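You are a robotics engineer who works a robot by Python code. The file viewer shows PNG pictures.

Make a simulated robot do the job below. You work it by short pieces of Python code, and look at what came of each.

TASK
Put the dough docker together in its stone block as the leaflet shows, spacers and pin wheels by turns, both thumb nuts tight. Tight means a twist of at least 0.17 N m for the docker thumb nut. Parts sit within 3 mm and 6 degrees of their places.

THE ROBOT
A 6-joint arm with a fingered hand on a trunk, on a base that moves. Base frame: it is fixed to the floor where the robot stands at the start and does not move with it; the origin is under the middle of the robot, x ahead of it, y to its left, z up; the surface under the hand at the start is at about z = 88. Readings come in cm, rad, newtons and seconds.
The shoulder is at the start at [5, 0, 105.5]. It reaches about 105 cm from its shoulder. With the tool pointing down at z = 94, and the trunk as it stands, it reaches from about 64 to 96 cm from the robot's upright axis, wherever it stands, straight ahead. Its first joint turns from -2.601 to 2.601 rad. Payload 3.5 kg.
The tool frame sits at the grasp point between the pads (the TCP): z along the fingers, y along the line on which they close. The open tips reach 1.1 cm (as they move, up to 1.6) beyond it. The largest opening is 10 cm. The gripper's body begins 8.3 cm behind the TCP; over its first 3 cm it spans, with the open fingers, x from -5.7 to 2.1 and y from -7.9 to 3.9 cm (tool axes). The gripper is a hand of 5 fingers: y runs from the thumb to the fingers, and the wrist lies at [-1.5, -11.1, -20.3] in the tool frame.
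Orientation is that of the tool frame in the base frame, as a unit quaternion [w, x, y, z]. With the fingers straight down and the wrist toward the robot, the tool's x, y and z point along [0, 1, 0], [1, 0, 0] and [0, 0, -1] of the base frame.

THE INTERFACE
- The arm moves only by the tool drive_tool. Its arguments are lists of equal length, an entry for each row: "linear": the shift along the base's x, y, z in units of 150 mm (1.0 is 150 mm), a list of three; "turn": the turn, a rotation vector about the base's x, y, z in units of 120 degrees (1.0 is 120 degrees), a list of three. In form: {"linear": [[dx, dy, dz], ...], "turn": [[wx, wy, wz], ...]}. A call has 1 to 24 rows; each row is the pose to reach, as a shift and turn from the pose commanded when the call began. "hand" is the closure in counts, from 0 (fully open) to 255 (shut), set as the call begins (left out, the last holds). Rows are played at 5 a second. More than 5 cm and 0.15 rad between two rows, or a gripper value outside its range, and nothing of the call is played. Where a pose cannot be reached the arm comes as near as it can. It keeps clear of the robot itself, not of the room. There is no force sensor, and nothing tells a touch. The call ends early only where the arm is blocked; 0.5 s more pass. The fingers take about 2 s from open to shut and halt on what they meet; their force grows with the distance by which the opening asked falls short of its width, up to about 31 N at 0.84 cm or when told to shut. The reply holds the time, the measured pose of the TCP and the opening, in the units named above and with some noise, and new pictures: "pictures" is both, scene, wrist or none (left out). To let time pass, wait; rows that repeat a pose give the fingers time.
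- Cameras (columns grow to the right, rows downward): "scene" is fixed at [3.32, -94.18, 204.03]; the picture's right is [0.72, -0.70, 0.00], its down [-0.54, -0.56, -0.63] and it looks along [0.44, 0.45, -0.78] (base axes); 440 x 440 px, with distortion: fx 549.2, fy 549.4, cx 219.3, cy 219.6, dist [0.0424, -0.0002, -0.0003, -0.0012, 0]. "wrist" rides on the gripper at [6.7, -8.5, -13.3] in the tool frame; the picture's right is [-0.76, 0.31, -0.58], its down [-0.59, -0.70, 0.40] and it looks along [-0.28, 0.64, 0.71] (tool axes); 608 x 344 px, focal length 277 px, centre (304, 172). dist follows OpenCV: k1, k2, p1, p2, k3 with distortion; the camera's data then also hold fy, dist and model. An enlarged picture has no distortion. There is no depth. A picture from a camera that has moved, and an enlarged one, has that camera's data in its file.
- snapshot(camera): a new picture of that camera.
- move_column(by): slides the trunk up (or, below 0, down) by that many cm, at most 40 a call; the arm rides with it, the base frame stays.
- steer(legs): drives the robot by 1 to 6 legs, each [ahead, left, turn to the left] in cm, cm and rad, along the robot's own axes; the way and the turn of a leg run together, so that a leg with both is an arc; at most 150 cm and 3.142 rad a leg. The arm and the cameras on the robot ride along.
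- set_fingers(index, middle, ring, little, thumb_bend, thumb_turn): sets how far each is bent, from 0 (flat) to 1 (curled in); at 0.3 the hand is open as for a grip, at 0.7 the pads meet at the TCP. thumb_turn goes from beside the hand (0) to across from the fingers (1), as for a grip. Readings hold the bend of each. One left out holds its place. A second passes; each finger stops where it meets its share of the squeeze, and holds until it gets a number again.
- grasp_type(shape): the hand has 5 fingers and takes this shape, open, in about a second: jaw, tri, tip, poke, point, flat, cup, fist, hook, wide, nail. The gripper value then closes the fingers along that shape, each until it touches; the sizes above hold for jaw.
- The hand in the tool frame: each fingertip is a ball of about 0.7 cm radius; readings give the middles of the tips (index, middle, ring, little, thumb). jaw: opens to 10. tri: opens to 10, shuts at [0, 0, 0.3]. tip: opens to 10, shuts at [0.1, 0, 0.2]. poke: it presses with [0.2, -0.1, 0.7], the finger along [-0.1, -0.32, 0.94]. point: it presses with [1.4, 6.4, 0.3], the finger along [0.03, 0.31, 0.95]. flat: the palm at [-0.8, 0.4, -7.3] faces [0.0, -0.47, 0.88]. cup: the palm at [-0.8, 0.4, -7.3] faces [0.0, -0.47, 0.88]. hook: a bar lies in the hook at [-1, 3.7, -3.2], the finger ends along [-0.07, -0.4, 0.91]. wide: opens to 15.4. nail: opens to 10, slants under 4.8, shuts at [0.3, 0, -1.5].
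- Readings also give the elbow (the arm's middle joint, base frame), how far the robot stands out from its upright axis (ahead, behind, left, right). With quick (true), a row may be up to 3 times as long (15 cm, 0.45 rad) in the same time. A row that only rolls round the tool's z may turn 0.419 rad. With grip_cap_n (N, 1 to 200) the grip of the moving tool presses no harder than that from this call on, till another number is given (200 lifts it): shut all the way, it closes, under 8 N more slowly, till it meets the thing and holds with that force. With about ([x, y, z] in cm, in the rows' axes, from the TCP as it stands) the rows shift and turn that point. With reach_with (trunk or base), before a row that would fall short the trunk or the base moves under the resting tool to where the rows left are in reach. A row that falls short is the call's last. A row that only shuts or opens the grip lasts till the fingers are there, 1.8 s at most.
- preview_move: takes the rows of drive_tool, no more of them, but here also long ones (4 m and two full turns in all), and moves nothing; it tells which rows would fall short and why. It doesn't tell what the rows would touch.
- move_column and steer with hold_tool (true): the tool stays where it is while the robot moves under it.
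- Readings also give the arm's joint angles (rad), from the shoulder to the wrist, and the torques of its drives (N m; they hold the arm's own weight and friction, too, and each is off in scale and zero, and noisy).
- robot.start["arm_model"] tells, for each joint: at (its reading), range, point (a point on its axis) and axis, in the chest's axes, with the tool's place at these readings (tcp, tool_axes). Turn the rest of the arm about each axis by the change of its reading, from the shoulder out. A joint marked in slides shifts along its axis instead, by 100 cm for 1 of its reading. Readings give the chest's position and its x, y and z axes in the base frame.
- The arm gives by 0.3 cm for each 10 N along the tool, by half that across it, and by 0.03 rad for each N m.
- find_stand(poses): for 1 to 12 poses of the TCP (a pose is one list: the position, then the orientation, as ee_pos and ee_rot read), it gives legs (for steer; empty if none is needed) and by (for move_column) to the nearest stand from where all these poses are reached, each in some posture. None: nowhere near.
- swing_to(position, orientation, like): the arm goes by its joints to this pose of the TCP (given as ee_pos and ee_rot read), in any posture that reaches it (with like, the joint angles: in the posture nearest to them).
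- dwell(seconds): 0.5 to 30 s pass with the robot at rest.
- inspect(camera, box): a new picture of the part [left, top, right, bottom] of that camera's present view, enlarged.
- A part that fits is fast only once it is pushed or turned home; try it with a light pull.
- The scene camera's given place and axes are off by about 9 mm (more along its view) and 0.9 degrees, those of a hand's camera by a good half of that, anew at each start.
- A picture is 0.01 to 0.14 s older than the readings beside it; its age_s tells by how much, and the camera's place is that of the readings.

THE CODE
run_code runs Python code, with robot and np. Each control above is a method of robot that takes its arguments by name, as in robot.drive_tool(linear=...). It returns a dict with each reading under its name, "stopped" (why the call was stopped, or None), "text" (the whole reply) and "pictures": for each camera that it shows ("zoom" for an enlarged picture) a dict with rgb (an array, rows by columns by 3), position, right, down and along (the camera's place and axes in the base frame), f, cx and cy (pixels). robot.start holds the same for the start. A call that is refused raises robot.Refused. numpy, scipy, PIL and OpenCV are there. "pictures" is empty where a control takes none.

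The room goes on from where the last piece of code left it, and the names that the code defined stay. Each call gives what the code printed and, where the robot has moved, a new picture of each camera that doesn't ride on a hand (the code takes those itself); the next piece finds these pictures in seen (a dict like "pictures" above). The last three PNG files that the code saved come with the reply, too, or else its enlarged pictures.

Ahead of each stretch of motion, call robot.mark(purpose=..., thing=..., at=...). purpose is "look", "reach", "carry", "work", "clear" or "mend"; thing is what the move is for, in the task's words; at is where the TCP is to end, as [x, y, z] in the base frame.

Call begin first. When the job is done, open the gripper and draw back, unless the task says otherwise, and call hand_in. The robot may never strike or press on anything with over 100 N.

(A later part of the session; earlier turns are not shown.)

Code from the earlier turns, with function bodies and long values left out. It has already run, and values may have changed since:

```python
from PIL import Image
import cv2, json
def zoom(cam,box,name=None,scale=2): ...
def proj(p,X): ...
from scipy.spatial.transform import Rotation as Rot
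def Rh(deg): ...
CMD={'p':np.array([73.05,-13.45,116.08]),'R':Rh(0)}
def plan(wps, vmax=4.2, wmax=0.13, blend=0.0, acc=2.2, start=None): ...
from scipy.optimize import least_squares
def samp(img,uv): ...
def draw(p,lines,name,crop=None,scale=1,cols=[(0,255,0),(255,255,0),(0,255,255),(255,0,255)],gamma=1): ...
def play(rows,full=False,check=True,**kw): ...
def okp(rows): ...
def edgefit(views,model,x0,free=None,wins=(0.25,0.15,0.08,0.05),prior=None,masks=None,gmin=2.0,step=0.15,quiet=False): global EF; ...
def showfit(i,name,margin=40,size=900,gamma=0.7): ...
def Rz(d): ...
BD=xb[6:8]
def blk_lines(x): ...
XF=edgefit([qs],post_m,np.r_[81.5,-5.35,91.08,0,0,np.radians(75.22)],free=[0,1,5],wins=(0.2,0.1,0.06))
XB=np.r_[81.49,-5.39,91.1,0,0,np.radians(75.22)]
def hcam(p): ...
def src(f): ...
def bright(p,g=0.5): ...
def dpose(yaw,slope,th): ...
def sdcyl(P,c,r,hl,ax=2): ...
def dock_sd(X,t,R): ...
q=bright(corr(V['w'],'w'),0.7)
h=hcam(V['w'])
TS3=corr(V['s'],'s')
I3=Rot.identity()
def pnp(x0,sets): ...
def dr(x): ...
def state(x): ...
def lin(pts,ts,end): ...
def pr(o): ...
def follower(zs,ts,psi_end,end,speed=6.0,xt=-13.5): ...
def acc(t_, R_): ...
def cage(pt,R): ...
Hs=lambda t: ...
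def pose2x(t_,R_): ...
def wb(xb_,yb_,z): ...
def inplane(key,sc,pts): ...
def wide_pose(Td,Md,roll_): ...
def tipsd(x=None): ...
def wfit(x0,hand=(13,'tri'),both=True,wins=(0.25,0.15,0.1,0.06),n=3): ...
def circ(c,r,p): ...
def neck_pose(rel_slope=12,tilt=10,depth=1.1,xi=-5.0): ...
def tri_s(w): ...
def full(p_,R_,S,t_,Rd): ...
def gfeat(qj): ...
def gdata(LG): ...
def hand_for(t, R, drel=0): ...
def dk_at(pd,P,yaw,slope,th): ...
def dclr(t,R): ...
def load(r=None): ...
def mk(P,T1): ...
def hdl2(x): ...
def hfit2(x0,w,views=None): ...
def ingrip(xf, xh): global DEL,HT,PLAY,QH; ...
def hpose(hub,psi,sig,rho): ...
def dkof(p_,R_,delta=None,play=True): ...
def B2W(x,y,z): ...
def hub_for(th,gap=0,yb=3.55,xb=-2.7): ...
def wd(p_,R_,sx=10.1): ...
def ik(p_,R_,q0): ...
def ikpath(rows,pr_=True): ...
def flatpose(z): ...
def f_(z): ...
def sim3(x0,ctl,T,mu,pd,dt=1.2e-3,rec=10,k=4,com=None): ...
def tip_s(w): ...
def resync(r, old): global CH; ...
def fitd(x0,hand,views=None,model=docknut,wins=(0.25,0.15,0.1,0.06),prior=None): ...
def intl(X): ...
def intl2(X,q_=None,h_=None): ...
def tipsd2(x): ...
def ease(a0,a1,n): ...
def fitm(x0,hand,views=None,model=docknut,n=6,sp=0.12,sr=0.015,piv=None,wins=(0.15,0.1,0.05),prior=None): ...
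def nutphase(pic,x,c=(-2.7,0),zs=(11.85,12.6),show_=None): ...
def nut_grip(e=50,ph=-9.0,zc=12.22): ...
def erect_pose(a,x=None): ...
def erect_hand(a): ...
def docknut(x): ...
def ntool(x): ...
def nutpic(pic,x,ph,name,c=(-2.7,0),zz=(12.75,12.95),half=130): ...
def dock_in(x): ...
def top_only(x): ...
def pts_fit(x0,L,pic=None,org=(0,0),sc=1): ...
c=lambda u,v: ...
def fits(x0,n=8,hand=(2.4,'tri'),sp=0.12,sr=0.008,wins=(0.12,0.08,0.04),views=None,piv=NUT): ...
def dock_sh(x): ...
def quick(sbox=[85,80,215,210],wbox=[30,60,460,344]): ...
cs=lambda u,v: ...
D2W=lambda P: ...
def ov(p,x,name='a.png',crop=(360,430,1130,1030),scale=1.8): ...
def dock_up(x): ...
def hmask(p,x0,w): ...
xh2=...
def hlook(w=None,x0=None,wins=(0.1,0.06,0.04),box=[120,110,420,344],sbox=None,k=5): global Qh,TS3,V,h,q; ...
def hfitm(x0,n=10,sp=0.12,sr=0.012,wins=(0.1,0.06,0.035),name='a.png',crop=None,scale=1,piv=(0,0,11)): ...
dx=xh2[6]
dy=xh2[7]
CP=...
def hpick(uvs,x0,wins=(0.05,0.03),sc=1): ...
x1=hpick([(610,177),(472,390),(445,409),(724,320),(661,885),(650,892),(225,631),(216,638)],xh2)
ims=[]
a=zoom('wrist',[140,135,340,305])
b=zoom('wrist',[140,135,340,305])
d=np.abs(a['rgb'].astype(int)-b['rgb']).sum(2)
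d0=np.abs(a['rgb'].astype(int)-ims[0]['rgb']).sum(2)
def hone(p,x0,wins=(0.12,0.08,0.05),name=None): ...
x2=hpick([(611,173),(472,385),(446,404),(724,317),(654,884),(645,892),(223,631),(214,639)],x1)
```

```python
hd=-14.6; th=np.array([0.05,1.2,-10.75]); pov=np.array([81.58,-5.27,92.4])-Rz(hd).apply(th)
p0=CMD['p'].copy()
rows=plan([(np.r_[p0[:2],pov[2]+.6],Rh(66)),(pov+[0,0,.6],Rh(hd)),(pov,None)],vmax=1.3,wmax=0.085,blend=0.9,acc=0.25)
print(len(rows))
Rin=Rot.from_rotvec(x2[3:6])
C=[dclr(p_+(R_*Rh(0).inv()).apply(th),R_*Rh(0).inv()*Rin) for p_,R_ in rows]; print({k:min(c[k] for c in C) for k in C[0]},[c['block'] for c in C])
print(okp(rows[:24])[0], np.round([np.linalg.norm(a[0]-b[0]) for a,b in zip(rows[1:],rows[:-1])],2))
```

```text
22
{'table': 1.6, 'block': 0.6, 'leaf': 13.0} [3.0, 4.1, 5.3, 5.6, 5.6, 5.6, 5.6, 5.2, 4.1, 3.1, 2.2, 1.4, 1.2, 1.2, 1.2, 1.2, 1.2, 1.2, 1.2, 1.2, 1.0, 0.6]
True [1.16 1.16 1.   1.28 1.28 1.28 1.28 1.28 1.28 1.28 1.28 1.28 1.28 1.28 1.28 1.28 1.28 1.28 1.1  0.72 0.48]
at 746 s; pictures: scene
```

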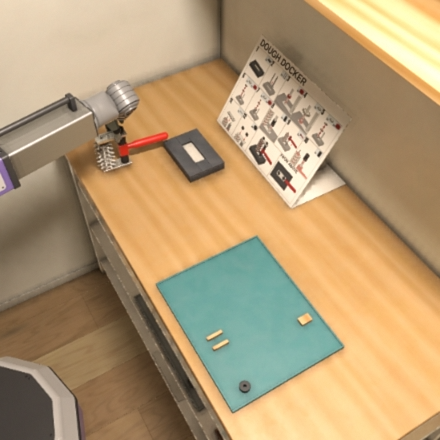

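```python
def retime(rows,n=24,a=0.25):
    P=np.array([CMD['p']]+[r_[0] for r_ in rows]); W=np.array([np.zeros(3)]+[(r_[1]*CMD['R'].inv()).as_rotvec() for r_ in rows]); s=np.r_[0,np.cumsum(np.linalg.norm(np.diff(P,axis=0),axis=1))]; s/=s[-1]
    t=np.linspace(0,1,1001); v=np.minimum(1,np.minimum(t,1-t)/a); v=v*v*(3-2*v)+.02; u=np.cumsum(v); u=(u-u[0])/(u[-1]-u[0]); uu=np.interp(np.arange(1,n+1)/n,t,u)
    return [(np.array([np.interp(k,s,P[:,j]) for j in range(3)]),Rot.from_rotvec([np.interp(k,s,W[:,j]) for j in range(3)])*CMD['R']) for k in uu]
fine=plan([(np.r_[p0[:2],pov[2]+.6],Rh(66)),(pov+[0,0,.6],Rh(hd)),(pov,None)],vmax=0.3,wmax=0.02,blend=0.9,acc=5)
rows=retime(fine); print(np.round([np.linalg.norm(a[0]-b[0]) for a,b in zip(rows[1:],rows[:-1])],2),max((a[1]*b[1].inv()).magnitude() for a,b in zip(rows[1:],rows[:-1])))
robot.mark(purpose='mend',thing='dough docker (carry back to the stone block)',at=pov.round(1).tolist())
r=play(rows); print(r['fingertips'],r['joint torques'])
quick(sbox=[140,100,230,190],wbox=[120,130,400,310])
```

```text
[0.26 0.56 0.9  1.21 1.27 1.43 1.43 1.43 1.43 1.43 1.43 1.43 1.43 1.43 1.43 1.43 1.43 1.39 1.2  0.89 0.54 0.24 0.06] 0.09015799355890945
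t 750.9 pos [81.18, -6.57, 103.15] err [-0.05 -0.15 -0.  ] rot(deg) [-0.73  0.01 -0.35] w 2.72 stopped None
[[0.79, 1.87, 0.38], [-0.99, 1.96, 0.21], [-2.21, -1.9, -5.45], [-3.15, -1.64, -6.19], [-0.05, -2.35, 0.25]] [0.25, 21.55, -0.04, 0.01, 0.27, 0.83, -0.07]
at 751 s; pictures: scene, a.png, b.png
```

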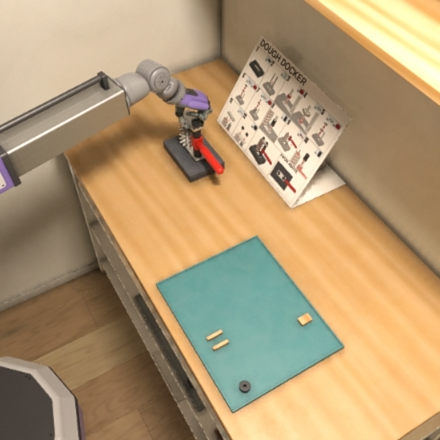

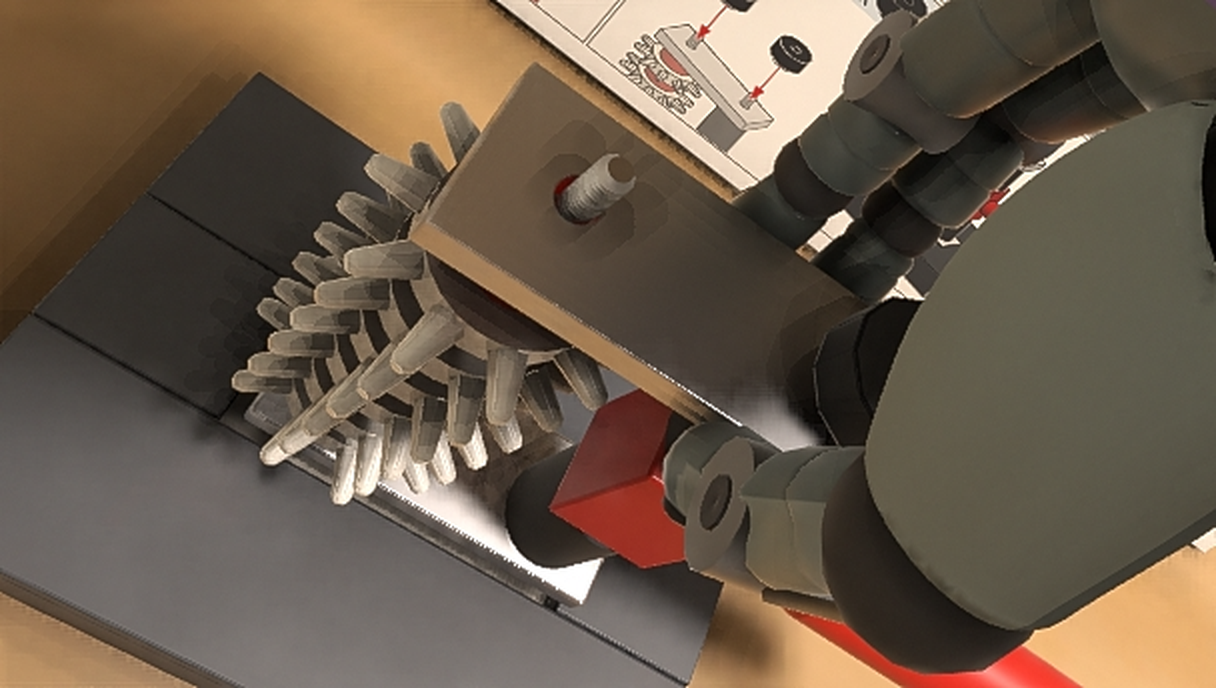

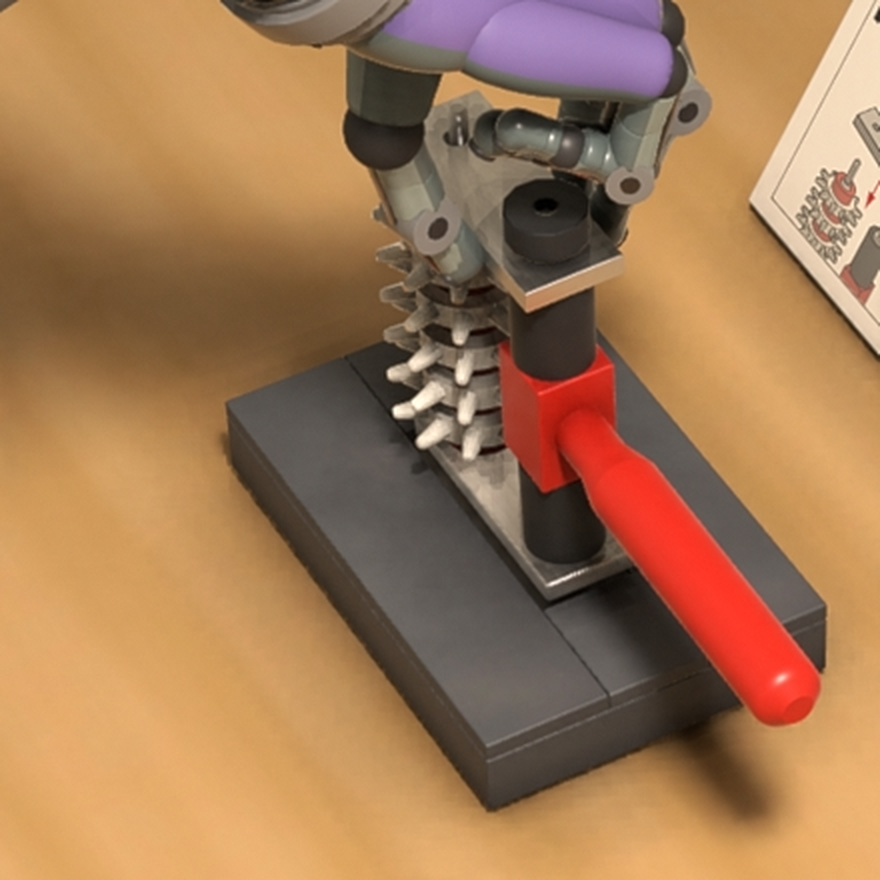

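```python
hlook(box=[80,120,380,344],k=6,sbox=[160,110,233,183]); print(h['rgb'].shape,TS3['rgb'].shape)
draw(bright(h,.8),[],'a.png',scale=0.85); draw(bright(TS3,.7),[],'b.png',scale=2.8); print(BD)
```

```text
(1348, 1805, 3) (440, 440, 3)
[8.53 5.85]
at 751 s; pictures: a.png, b.png
```

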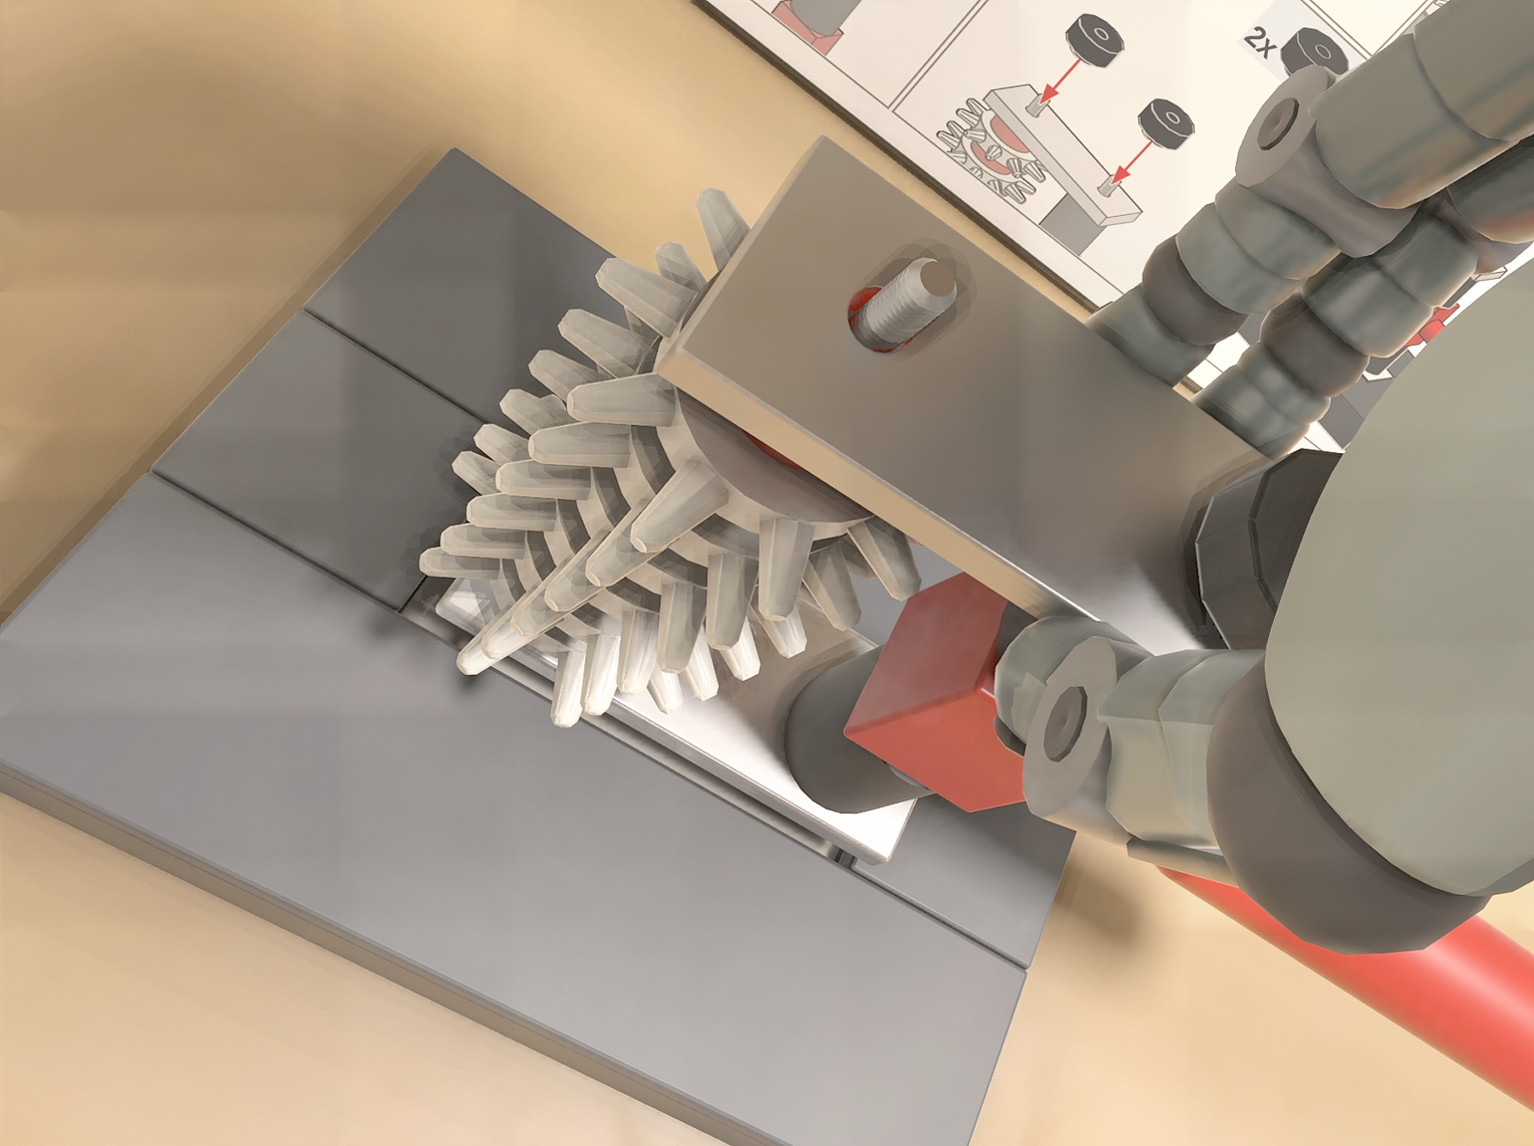

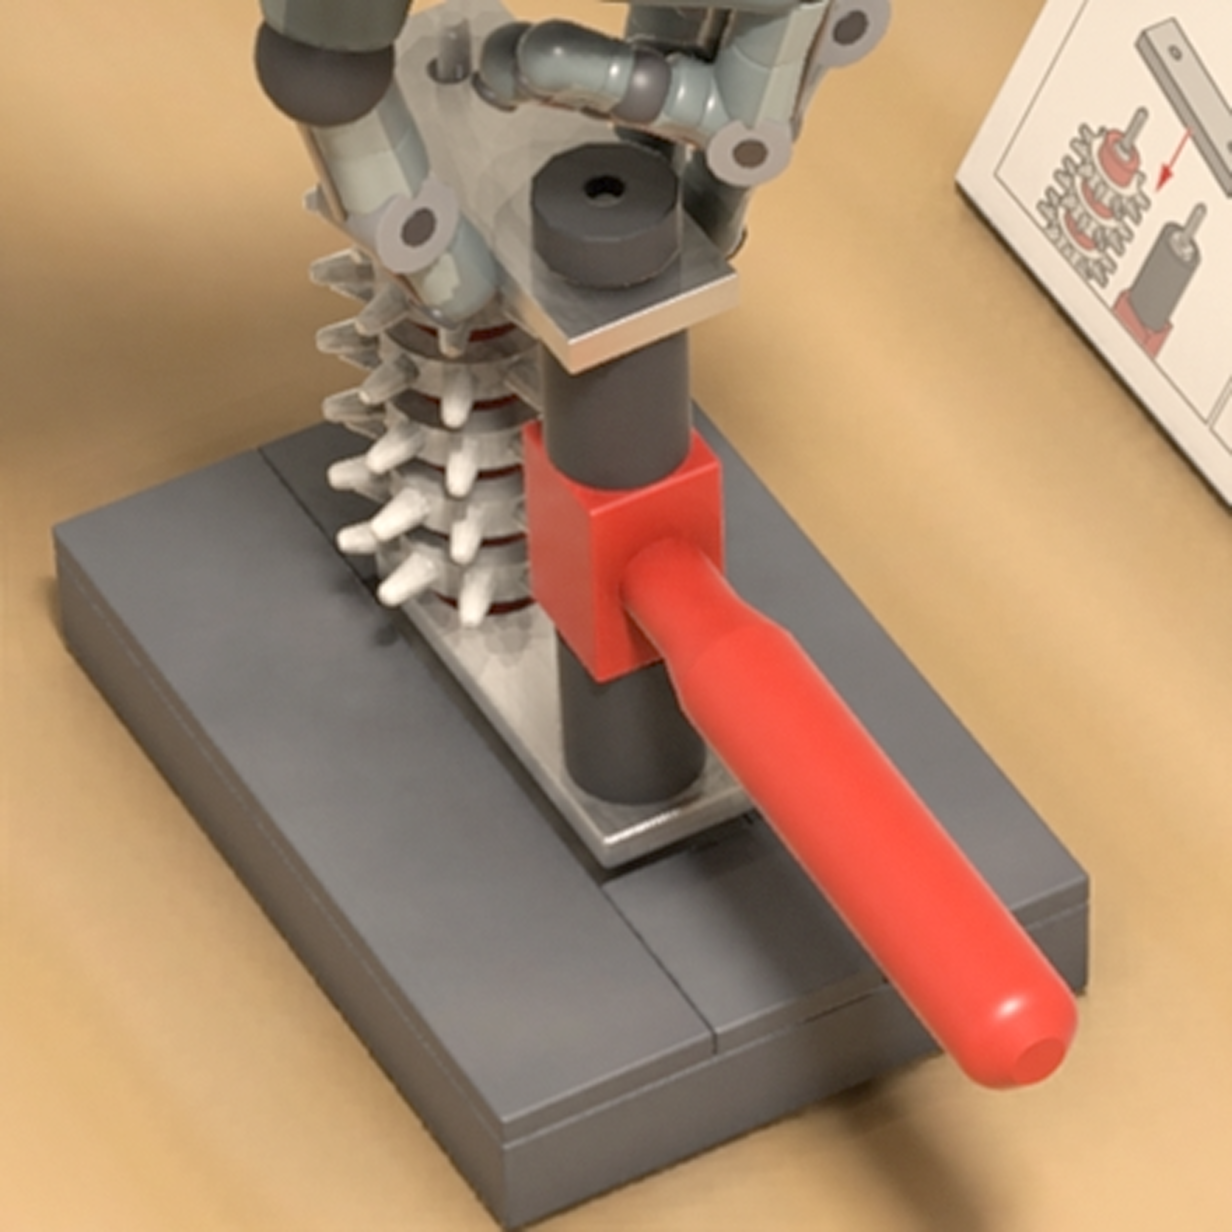

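```python
L_,W_=BD
def blk_w(x):
    r=0.025
    return [('line',[L_-r,W_-1.0,-r],[L_-r,-W_+.2,-r]),('line',[L_-.2,-W_+r,-r],[4.8,-W_+r,-r]),('line',[-L_+r,W_-.5,-r],[-L_+r,-1.0,-r]),('line',[4.0,1.67,-.01],[-4.1,1.67,-.01])]
Bw=[((L_,-W_,0),(455,148)),((L_,-1.66,0),(304,310)),((L_,1.66,0),(151,473)),((4.35,1.66,0),(398,612)),((-4.35,1.66,0),(852,868)),((-L_,1.66,0),(1028,969))]
Bs=[((L_,W_,0),(54,528)),((L_,1.66,0),(258,449)),((-L_,W_,0),(505,1124)),((-L_,1.66,0),(716,1030)),((-L_,-W_,0),(1088,875)),((-4.35,1.66,0),(602,885))]
def pnp_free(x0,p,sc,L,free):
    def f(z):
        x=x0.copy(); x[free]=z; R=Rot.from_rotvec(x[3:6]); return (proj(p,x[:3]+R.apply(np.array([a for a,b in L],float)))-((np.array([b for a,b in L],float)+.5)/sc-.5)).ravel()
    s_=least_squares(f,x0[free]); x=x0.copy(); x[free]=s_.x; print('res',s_.fun.round(1)); return x
bw=pnp_free(XB.copy(),q,.85,Bw,[0,1,2,5]); print(bw[:3],np.degrees(bw[5]))
bs=pnp_free(XB.copy(),TS3,2.8,Bs,[0,1,5]); print(bs[:3],np.degrees(bs[5]))
def toblk(p,xb):
    R=Rot.from_rotvec(xb[3:6]).inv(); o=dict(p); o['position']=R.apply(np.array(p['position'])-xb[:3])
    for k in('right','down','along'): o[k]=R.apply(p[k])
    return o
qb=toblk(q,bw); sb=toblk(bright(TS3,.7),bs)
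Dw=list(zip(CP,[(823,135),(682,352),(658,372),(937,278),(888,857),(878,866),(443,605),(436,612)]))
Ds=[((-4.28+dx,1.58+dy,11.28),(569,343)),((-4.28+dx,1.58+dy,10.72),(571,373)),((-4.28+dx,-1.58+dy,11.28),(738,276)),((-4.28+dx,-1.58+dy,10.72),(738,303)),((-4.28,1.58,-.02),(606,842)),((-4.28,1.58,-.58),(607,866)),((-2.7,0,12.72),(604,187))]
xw_=pnp(np.r_[0,0,1.3,0,0,0],[(qb,.85,1,Dw)]); dr(xw_)
xj=pnp(np.r_[0,0,1.3,0,0,0],[(qb,.85,1,Dw),(sb,2.8,2,Ds)]); dr(xj)
```

```text
res [ 0.6 -1.7 -3.4  1.5  0.1 -2.   5.6  2.5 -5.6 -1.8  2.4  1.4]
[81.45 -5.46 91.03] 75.33714353318493
res [-1.9 -1.1 -0.5 -1.6 -1.1  0.3  0.8  1.7  3.3  0.6 -0.6 -0.4]
[81.48 -5.35 91.1 ] 75.1965695317871
rms 2.74 max 6.2
[-0.27 -0.02  1.24] yaw,slope,th [ 0.3 -0.9 91. ] handle [-7.79  0.03  6.56] top [-0.1   0.17 12.24]
rms 2.88 max 8.6
[-0.29 -0.02  1.12] yaw,slope,th [-0.3 -0.8 90.9] handle [-7.82  0.1   6.42] top [-0.14  0.15 12.11]
at 751 s; pictures: none, as the robot has not moved
```

```python
def blk_w(x):
    r=0.02
    return [('line',[L_-r,W_-1.0,-r],[L_-r,-W_+.2,-r]),('line',[L_-.2,-W_+r,-r],[4.8,-W_+r,-r]),('line',[-L_+r,W_-.5,-r],[-L_+r,-.6,-r]),('line',[7.5,W_,-.6],[-4.5,W_,-.6])][:3]
def ridge(p,A,B,w=8,n=40,sign=-1):
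    # centre of a thin dark (or bright) line between two model points; returns image points
    G=cv2.GaussianBlur(p['rgb'].astype(np.float32).mean(2),(0,0),1.0); X=np.linspace(A,B,n); uv=proj(p,X); t=uv[-1]-uv[0]; t/=np.linalg.norm(t); nn=np.array([-t[1],t[0]]); s=np.arange(-w,w+.01,.25)
    I=sum(samp(G,uv[:,None]+nn*s[None,:,None]+k*t) for k in(-2,-1,0,1,2)); k=(sign*I).argmax(1); return X,uv+nn*s[k][:,None],nn
def blkfine(p,x0):
    x=edgefit([p],blk_w,x0,wins=(0.12,0.06),free=[0,1,2,5],step=0.1,gmin=1.0,quiet=True); e,n,ok,sc,P,_=EF[0][2]; P=Rot.from_rotvec(x[3:6]).inv().apply(EF[0][1]-x[:3]); E=[(P[ok],e[ok],n[ok])]; R=Rot.from_rotvec(x[3:6])
    for A,B in[([8.3,1.67,-.03],[4.9,1.67,-.03]),([8.3,-1.67,-.03],[5.5,-1.67,-.03]),([-4.7,1.67,-.03],[-8.3,1.67,-.03])]:
        X,uv,nn=ridge(p,x[:3]+R.apply(A),x[:3]+R.apply(B)); E.append((np.linspace(A,B,len(X)),uv,np.tile(nn,(len(X),1))))
    def f(z,split=False):
        Q=Rot.from_rotvec(z[3:6]); o=[((proj(p,z[:3]+Q.apply(P_))-e_)*n_).sum(1) for P_,e_,n_ in E]
        return o if split else np.r_[np.concatenate(o),z[3:5]/0.001]
    s_=least_squares(f,x,loss='cauchy'); print('block',s_.x[:3].round(3).tolist(),np.degrees(s_.x[3:]).round(2),[ (round(float(np.median(o)),2),round(float(o.std()),2)) for o in f(s_.x,True)]); return s_.x
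bw=blkfine(q,bw); qb=toblk(q,bw)
xw_=pnp(np.r_[0,0,1.3,0,0,0],[(qb,.85,1,Dw)]); dr(xw_)
def boxl(c,hw): return np.array([[-1,-1,-1],[1,-1,-1],[1,1,-1],[-1,1,-1],[-1,-1,-1],[-1,-1,1],[1,-1,1],[1,-1,-1],[1,-1,1],[1,1,1],[1,1,-1],[1,1,1],[-1,1,1],[-1,1,-1],[-1,1,1],[-1,-1,1]])*hw+c
PK=np.array([[4.35,-1.66,0],[4.35,1.66,0],[-4.35,1.66,0],[-4.35,-1.66,0]])
def corners(p,x,name='a.png',half=75,scale=4.5,lines=True):
    R=Rot.from_rotvec(x[3:6]); B=x[:3]+R.apply(boxl([0,0,-.3],[4.3,1.6,.3])); out=[]
    for c in([4.2,1.5,.5],[-4.2,1.5,.5]):
        u=proj(p,np.array([c]))[0]; cr=(u[0]-half,u[1]-half,u[0]-half+2*half,u[1]-half+2*half); cr=[int(cr[0]),int(cr[1]),int(cr[0])+2*half,int(cr[1])+2*half]; print(cr)
        out.append(np.vstack([draw(p,[],None,crop=cr,scale=scale),draw(p,[B,PK],None,crop=cr,scale=scale)]))
    Image.fromarray(np.hstack(out)).save(name)
corners(qb,xw_)
```

```text
block [81.452, -5.39, 91.136] [ 0.32  0.36 75.17] [(-0.19, 0.63), (-0.21, 0.18), (1.8, 0.09), (0.01, 0.17)]
rms 2.74 max 6.2
[-0.34 -0.03  1.14] yaw,slope,th [ 0.4 -0.8 91.4] handle [-7.86  0.04  6.45] top [-0.18  0.24 12.14]
[421, 630, 571, 780]
[931, 924, 1081, 1074]
at 751 s; pictures: a.png
```

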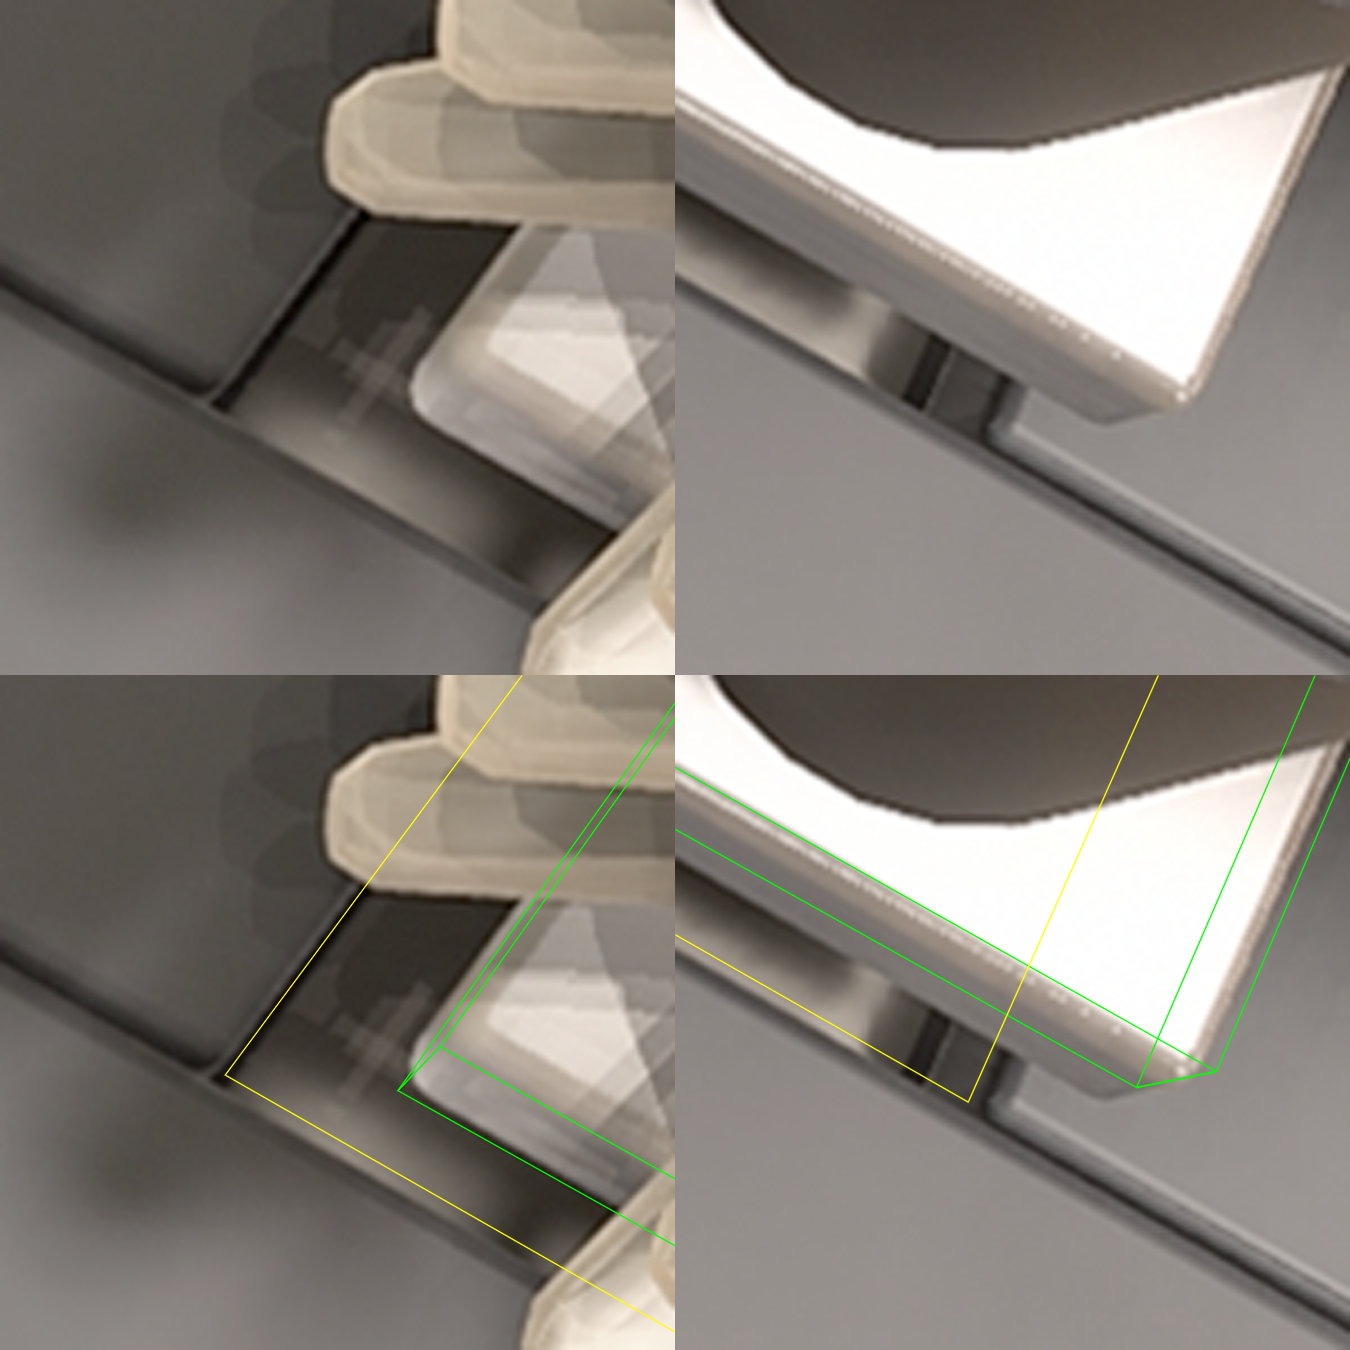

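```python
def dock_b(x):
    dx,dy=xh2[6:8]
    return [('box',[0,0,-.3],[4.3,1.6,.3],.08),('box',[x[6],x[7],11.0],[4.3,1.6,.3],.06),('circ',[2.7,0,12.46],.2),('cyl',[-2.7,0,11.8],[-2.7,0,12.65],1.23)]
def bmask(p,x0,xb,w=2.7):
    R=Rot.from_rotvec(x0[3:6]); c=R.inv().apply(np.array(p['position'])-x0[:3]); S=tri_s(w); Rb_=Rot.from_rotvec(xb[3:6]).inv(); C=Rb_.apply(CMD['p']+CMD['R'].apply(S[:,:3])-xb[:3]); near=np.linalg.norm(c)<40
    def m(uv,P):
        d=c-P; L=np.linalg.norm(d,axis=1)[:,None]; d=d/L; s=np.r_[np.arange(0.7,18,0.2)]; X=(P[:,None]+d[:,None]*s[None,:,None]); o=dock_sd(X.reshape(-1,3),np.zeros(3),I3); D=np.min(list(o.values()),0).reshape(X.shape[:2]); ok=~(D<-0.03).any(1)
        Pw_=x0[:3]+R.apply(P); dw=R.apply(d); ok&=Pw_[:,2]>-0.02
        if not near: ok&=np.minimum(sdcyl(X.reshape(-1,3),np.array([-10.,0,5.2]),1.5,7.0,0).reshape(X.shape[:2]).min(1),9)>0
        for ci,si in zip(C,S):
            if si[2]<-12 and near: continue
            t=np.clip(((ci-Pw_)*dw).sum(1),0,L[:,0]); ok&=np.linalg.norm(Pw_+dw*t[:,None]-ci,axis=1)>si[3]+0.25
        return ok
    return m
def blk_s(x):
    r=.02; return [('line',[L_-r,W_-.2,-r],[L_-r,1.0,-r]),('line',[-L_+.3,-W_+r,-r],[-1,-W_+r,-r]),('line',[L_-.3,W_-r,-r],[-L_+.3,W_-r,-r]),('line',[-L_+r,W_-.3,-r],[-L_+r,0,-r])]
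sG=bright(TS3,.7); bs2=edgefit([sG],blk_s,bs,wins=(0.12,0.08),free=[0,1,5],step=0.1,gmin=0.5); print(bs2[:3],np.degrees(bs2[5])); sb=toblk(sG,bs2)
def bfit(x0,views,wins=(0.1,0.06,0.04)):
    x=edgefit(views,dock_b,x0,wins=wins,step=0.06,gmin=0.8,masks=[bmask(v,x0,bw) for v in views],prior=lambda y:(y[6:]-xh2[6:8])/[.03,.03]); dr(x); print(x[6:].round(3)); return x
x3=bfit(np.r_[-.27,0,1.2,xw_[3:6],xh2[6:8]],[qb]); x4=bfit(x3,[qb,sb])
Image.fromarray(showfit(1,None,size=1000,margin=40,gamma=1)).save('b.png'); Image.fromarray(showfit(0,None,size=1200,margin=40,gamma=1)).save('c.png'); corners(qb,x4)
```

```text
edges [337] inl 0.79 med 0.005 sd [0.001, 0.003, 0.0]
[81.49 -5.34 91.1 ] 75.22764591663358
edges [389] inl 0.94 med 0.003 sd [0.005, 0.005, 0.009, 0.001, 0.0, 0.001, 0.005, 0.005]
[-0.2   0.11  1.33] yaw,slope,th [ 0.6 -0.5 91.3] handle [-7.76  0.15  6.59] top [-0.11  0.36 12.32]
[0.04 0.06]
edges [377, 241] inl 0.7 med 0.008 sd [0.005, 0.004, 0.008, 0.0, 0.0, 0.001, 0.005, 0.005]
[-0.19  0.13  1.33] yaw,slope,th [ 0.8 -0.4 91.1] handle [-7.75  0.14  6.58] top [-0.11  0.35 12.33]
[0.05 0.06]
[421, 630, 571, 780]
[931, 924, 1081, 1074]
at 751 s; pictures: b.png, c.png, a.png
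```

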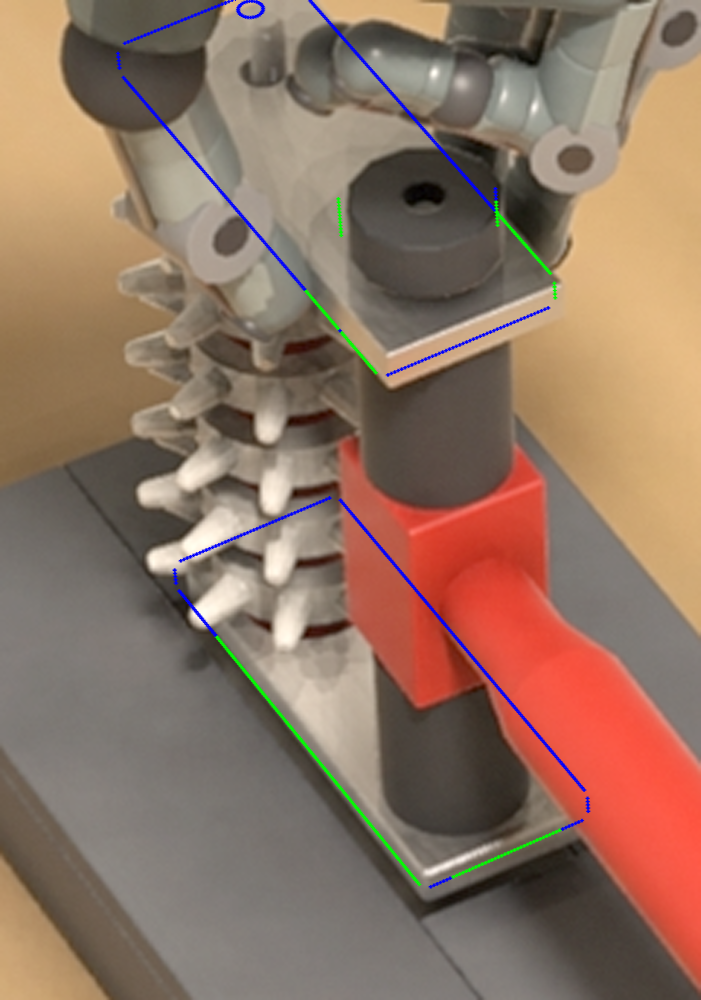

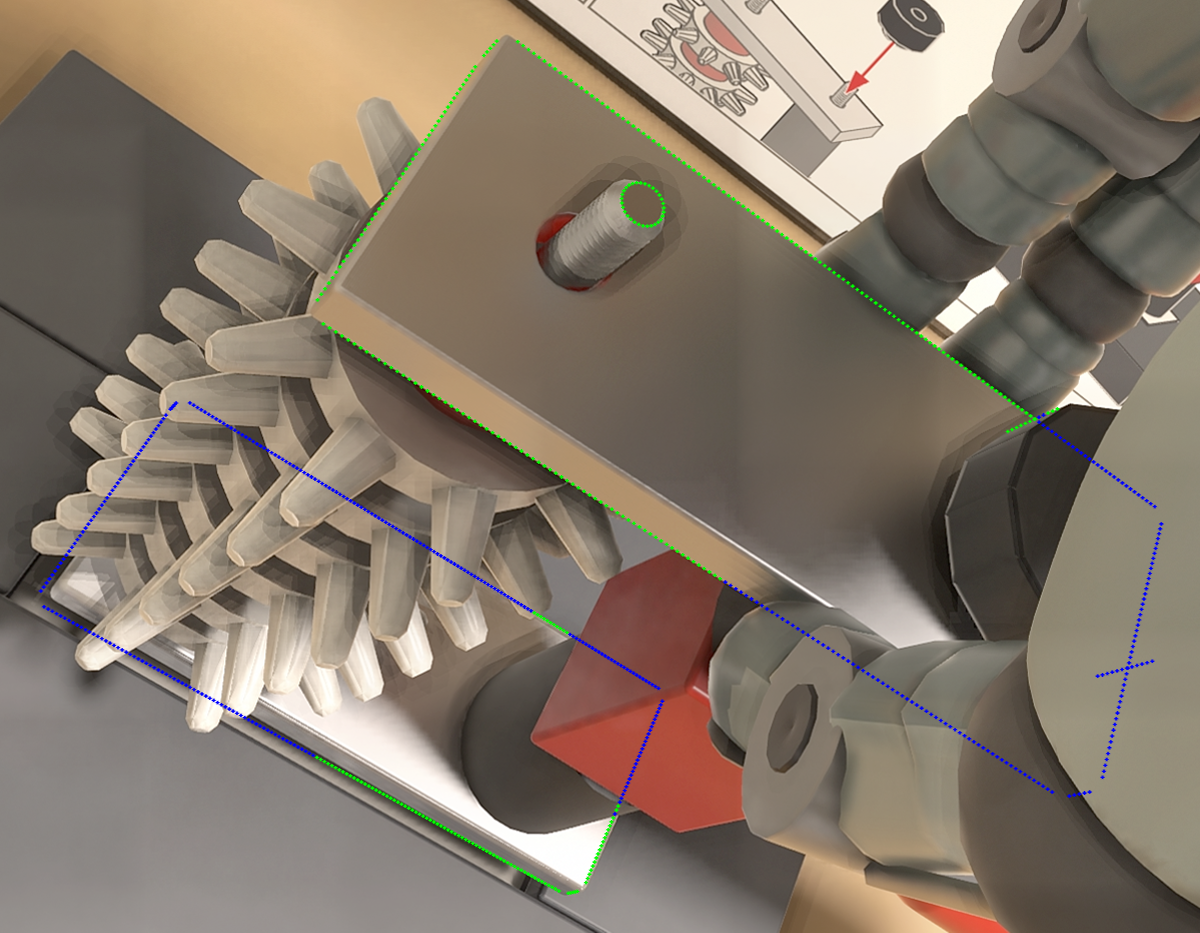

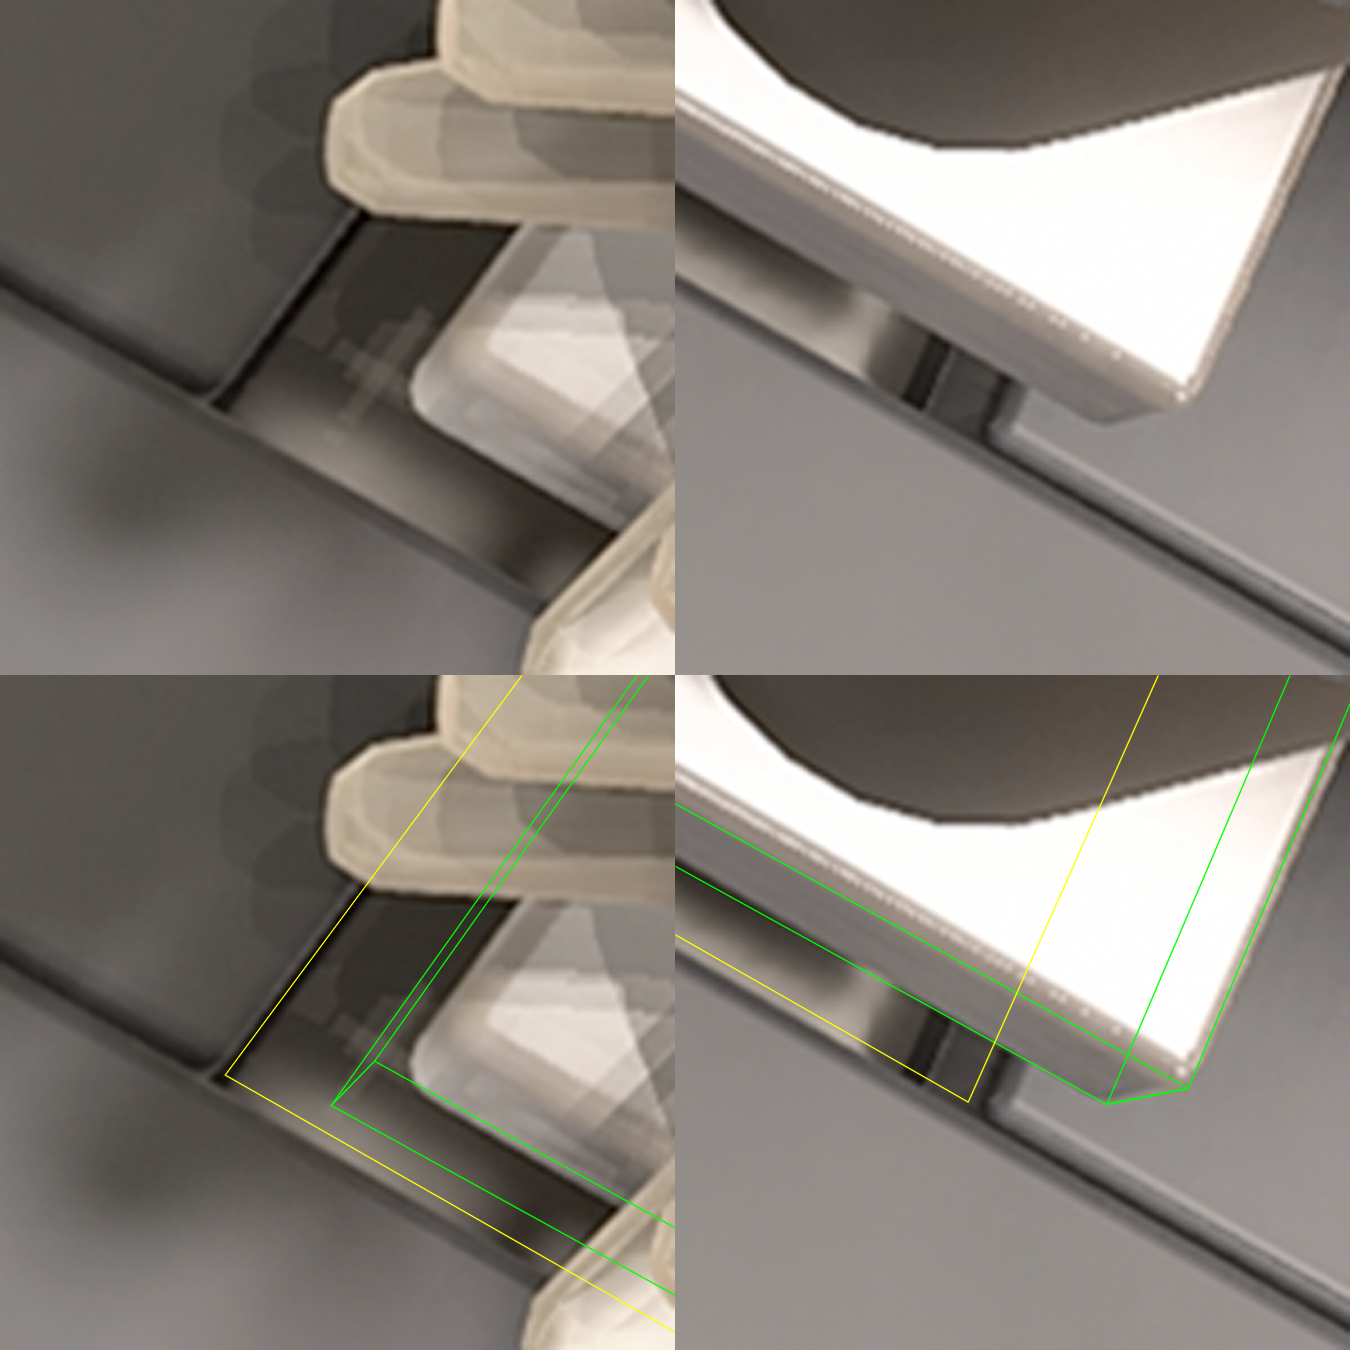

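```python
_bm=bmask
def bmask2(p,x0,xb,w=2.7):
    m0=_bm(p,x0,xb,w); near=np.linalg.norm(p['position'])<40
    def m(uv,P):
        ok=m0(uv,P)
        if near: ok|=(P[:,2]<.1)&(((P[:,0]>4.2)&(P[:,1]>1.15))|((P[:,1]>1.5)&(P[:,0]>3.6)))
        return ok
    return m
def bfit(x0,views,wins=(0.1,0.06,0.04)):
    x=edgefit(views,dock_b,x0,wins=wins,step=0.04,gmin=0.8,masks=[bmask2(v,x0,bw) for v in views],prior=lambda y:(y[6:]-xh2[6:8])/[.03,.03]); dr(x); print(x[6:].round(3)); return x
x3=bfit(np.r_[-.29,0.02,1.15,dpose(-.2,-.8,91.2).as_rotvec(),xh2[6:8]],[qb],wins=(.14,.08,.04)); corners(qb,x3)
x4=bfit(x3,[qb,sb])
Image.fromarray(showfit(1,None,size=1000,margin=40,gamma=1)).save('b.png'); Image.fromarray(showfit(0,None,size=1200,margin=40,gamma=1)).save('c.png')
```

```text
edges [596] inl 0.93 med 0.004 sd [0.004, 0.004, 0.007, 0.0, 0.0, 0.001, 0.004, 0.004]
[-0.2   0.12  1.33] yaw,slope,th [ 0.6 -0.5 91.3] handle [-7.75  0.16  6.59] top [-0.11  0.36 12.33]
[0.04 0.06]
[421, 630, 571, 780]
[931, 924, 1081, 1074]
edges [589, 353] inl 0.71 med 0.007 sd [0.004, 0.003, 0.006, 0.0, 0.0, 0.001, 0.004, 0.004]
[-0.19  0.13  1.33] yaw,slope,th [ 0.8 -0.4 91.1] handle [-7.75  0.14  6.58] top [-0.11  0.35 12.33]
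[0.05 0.06]
at 751 s; pictures: a.png, b.png, c.png
```

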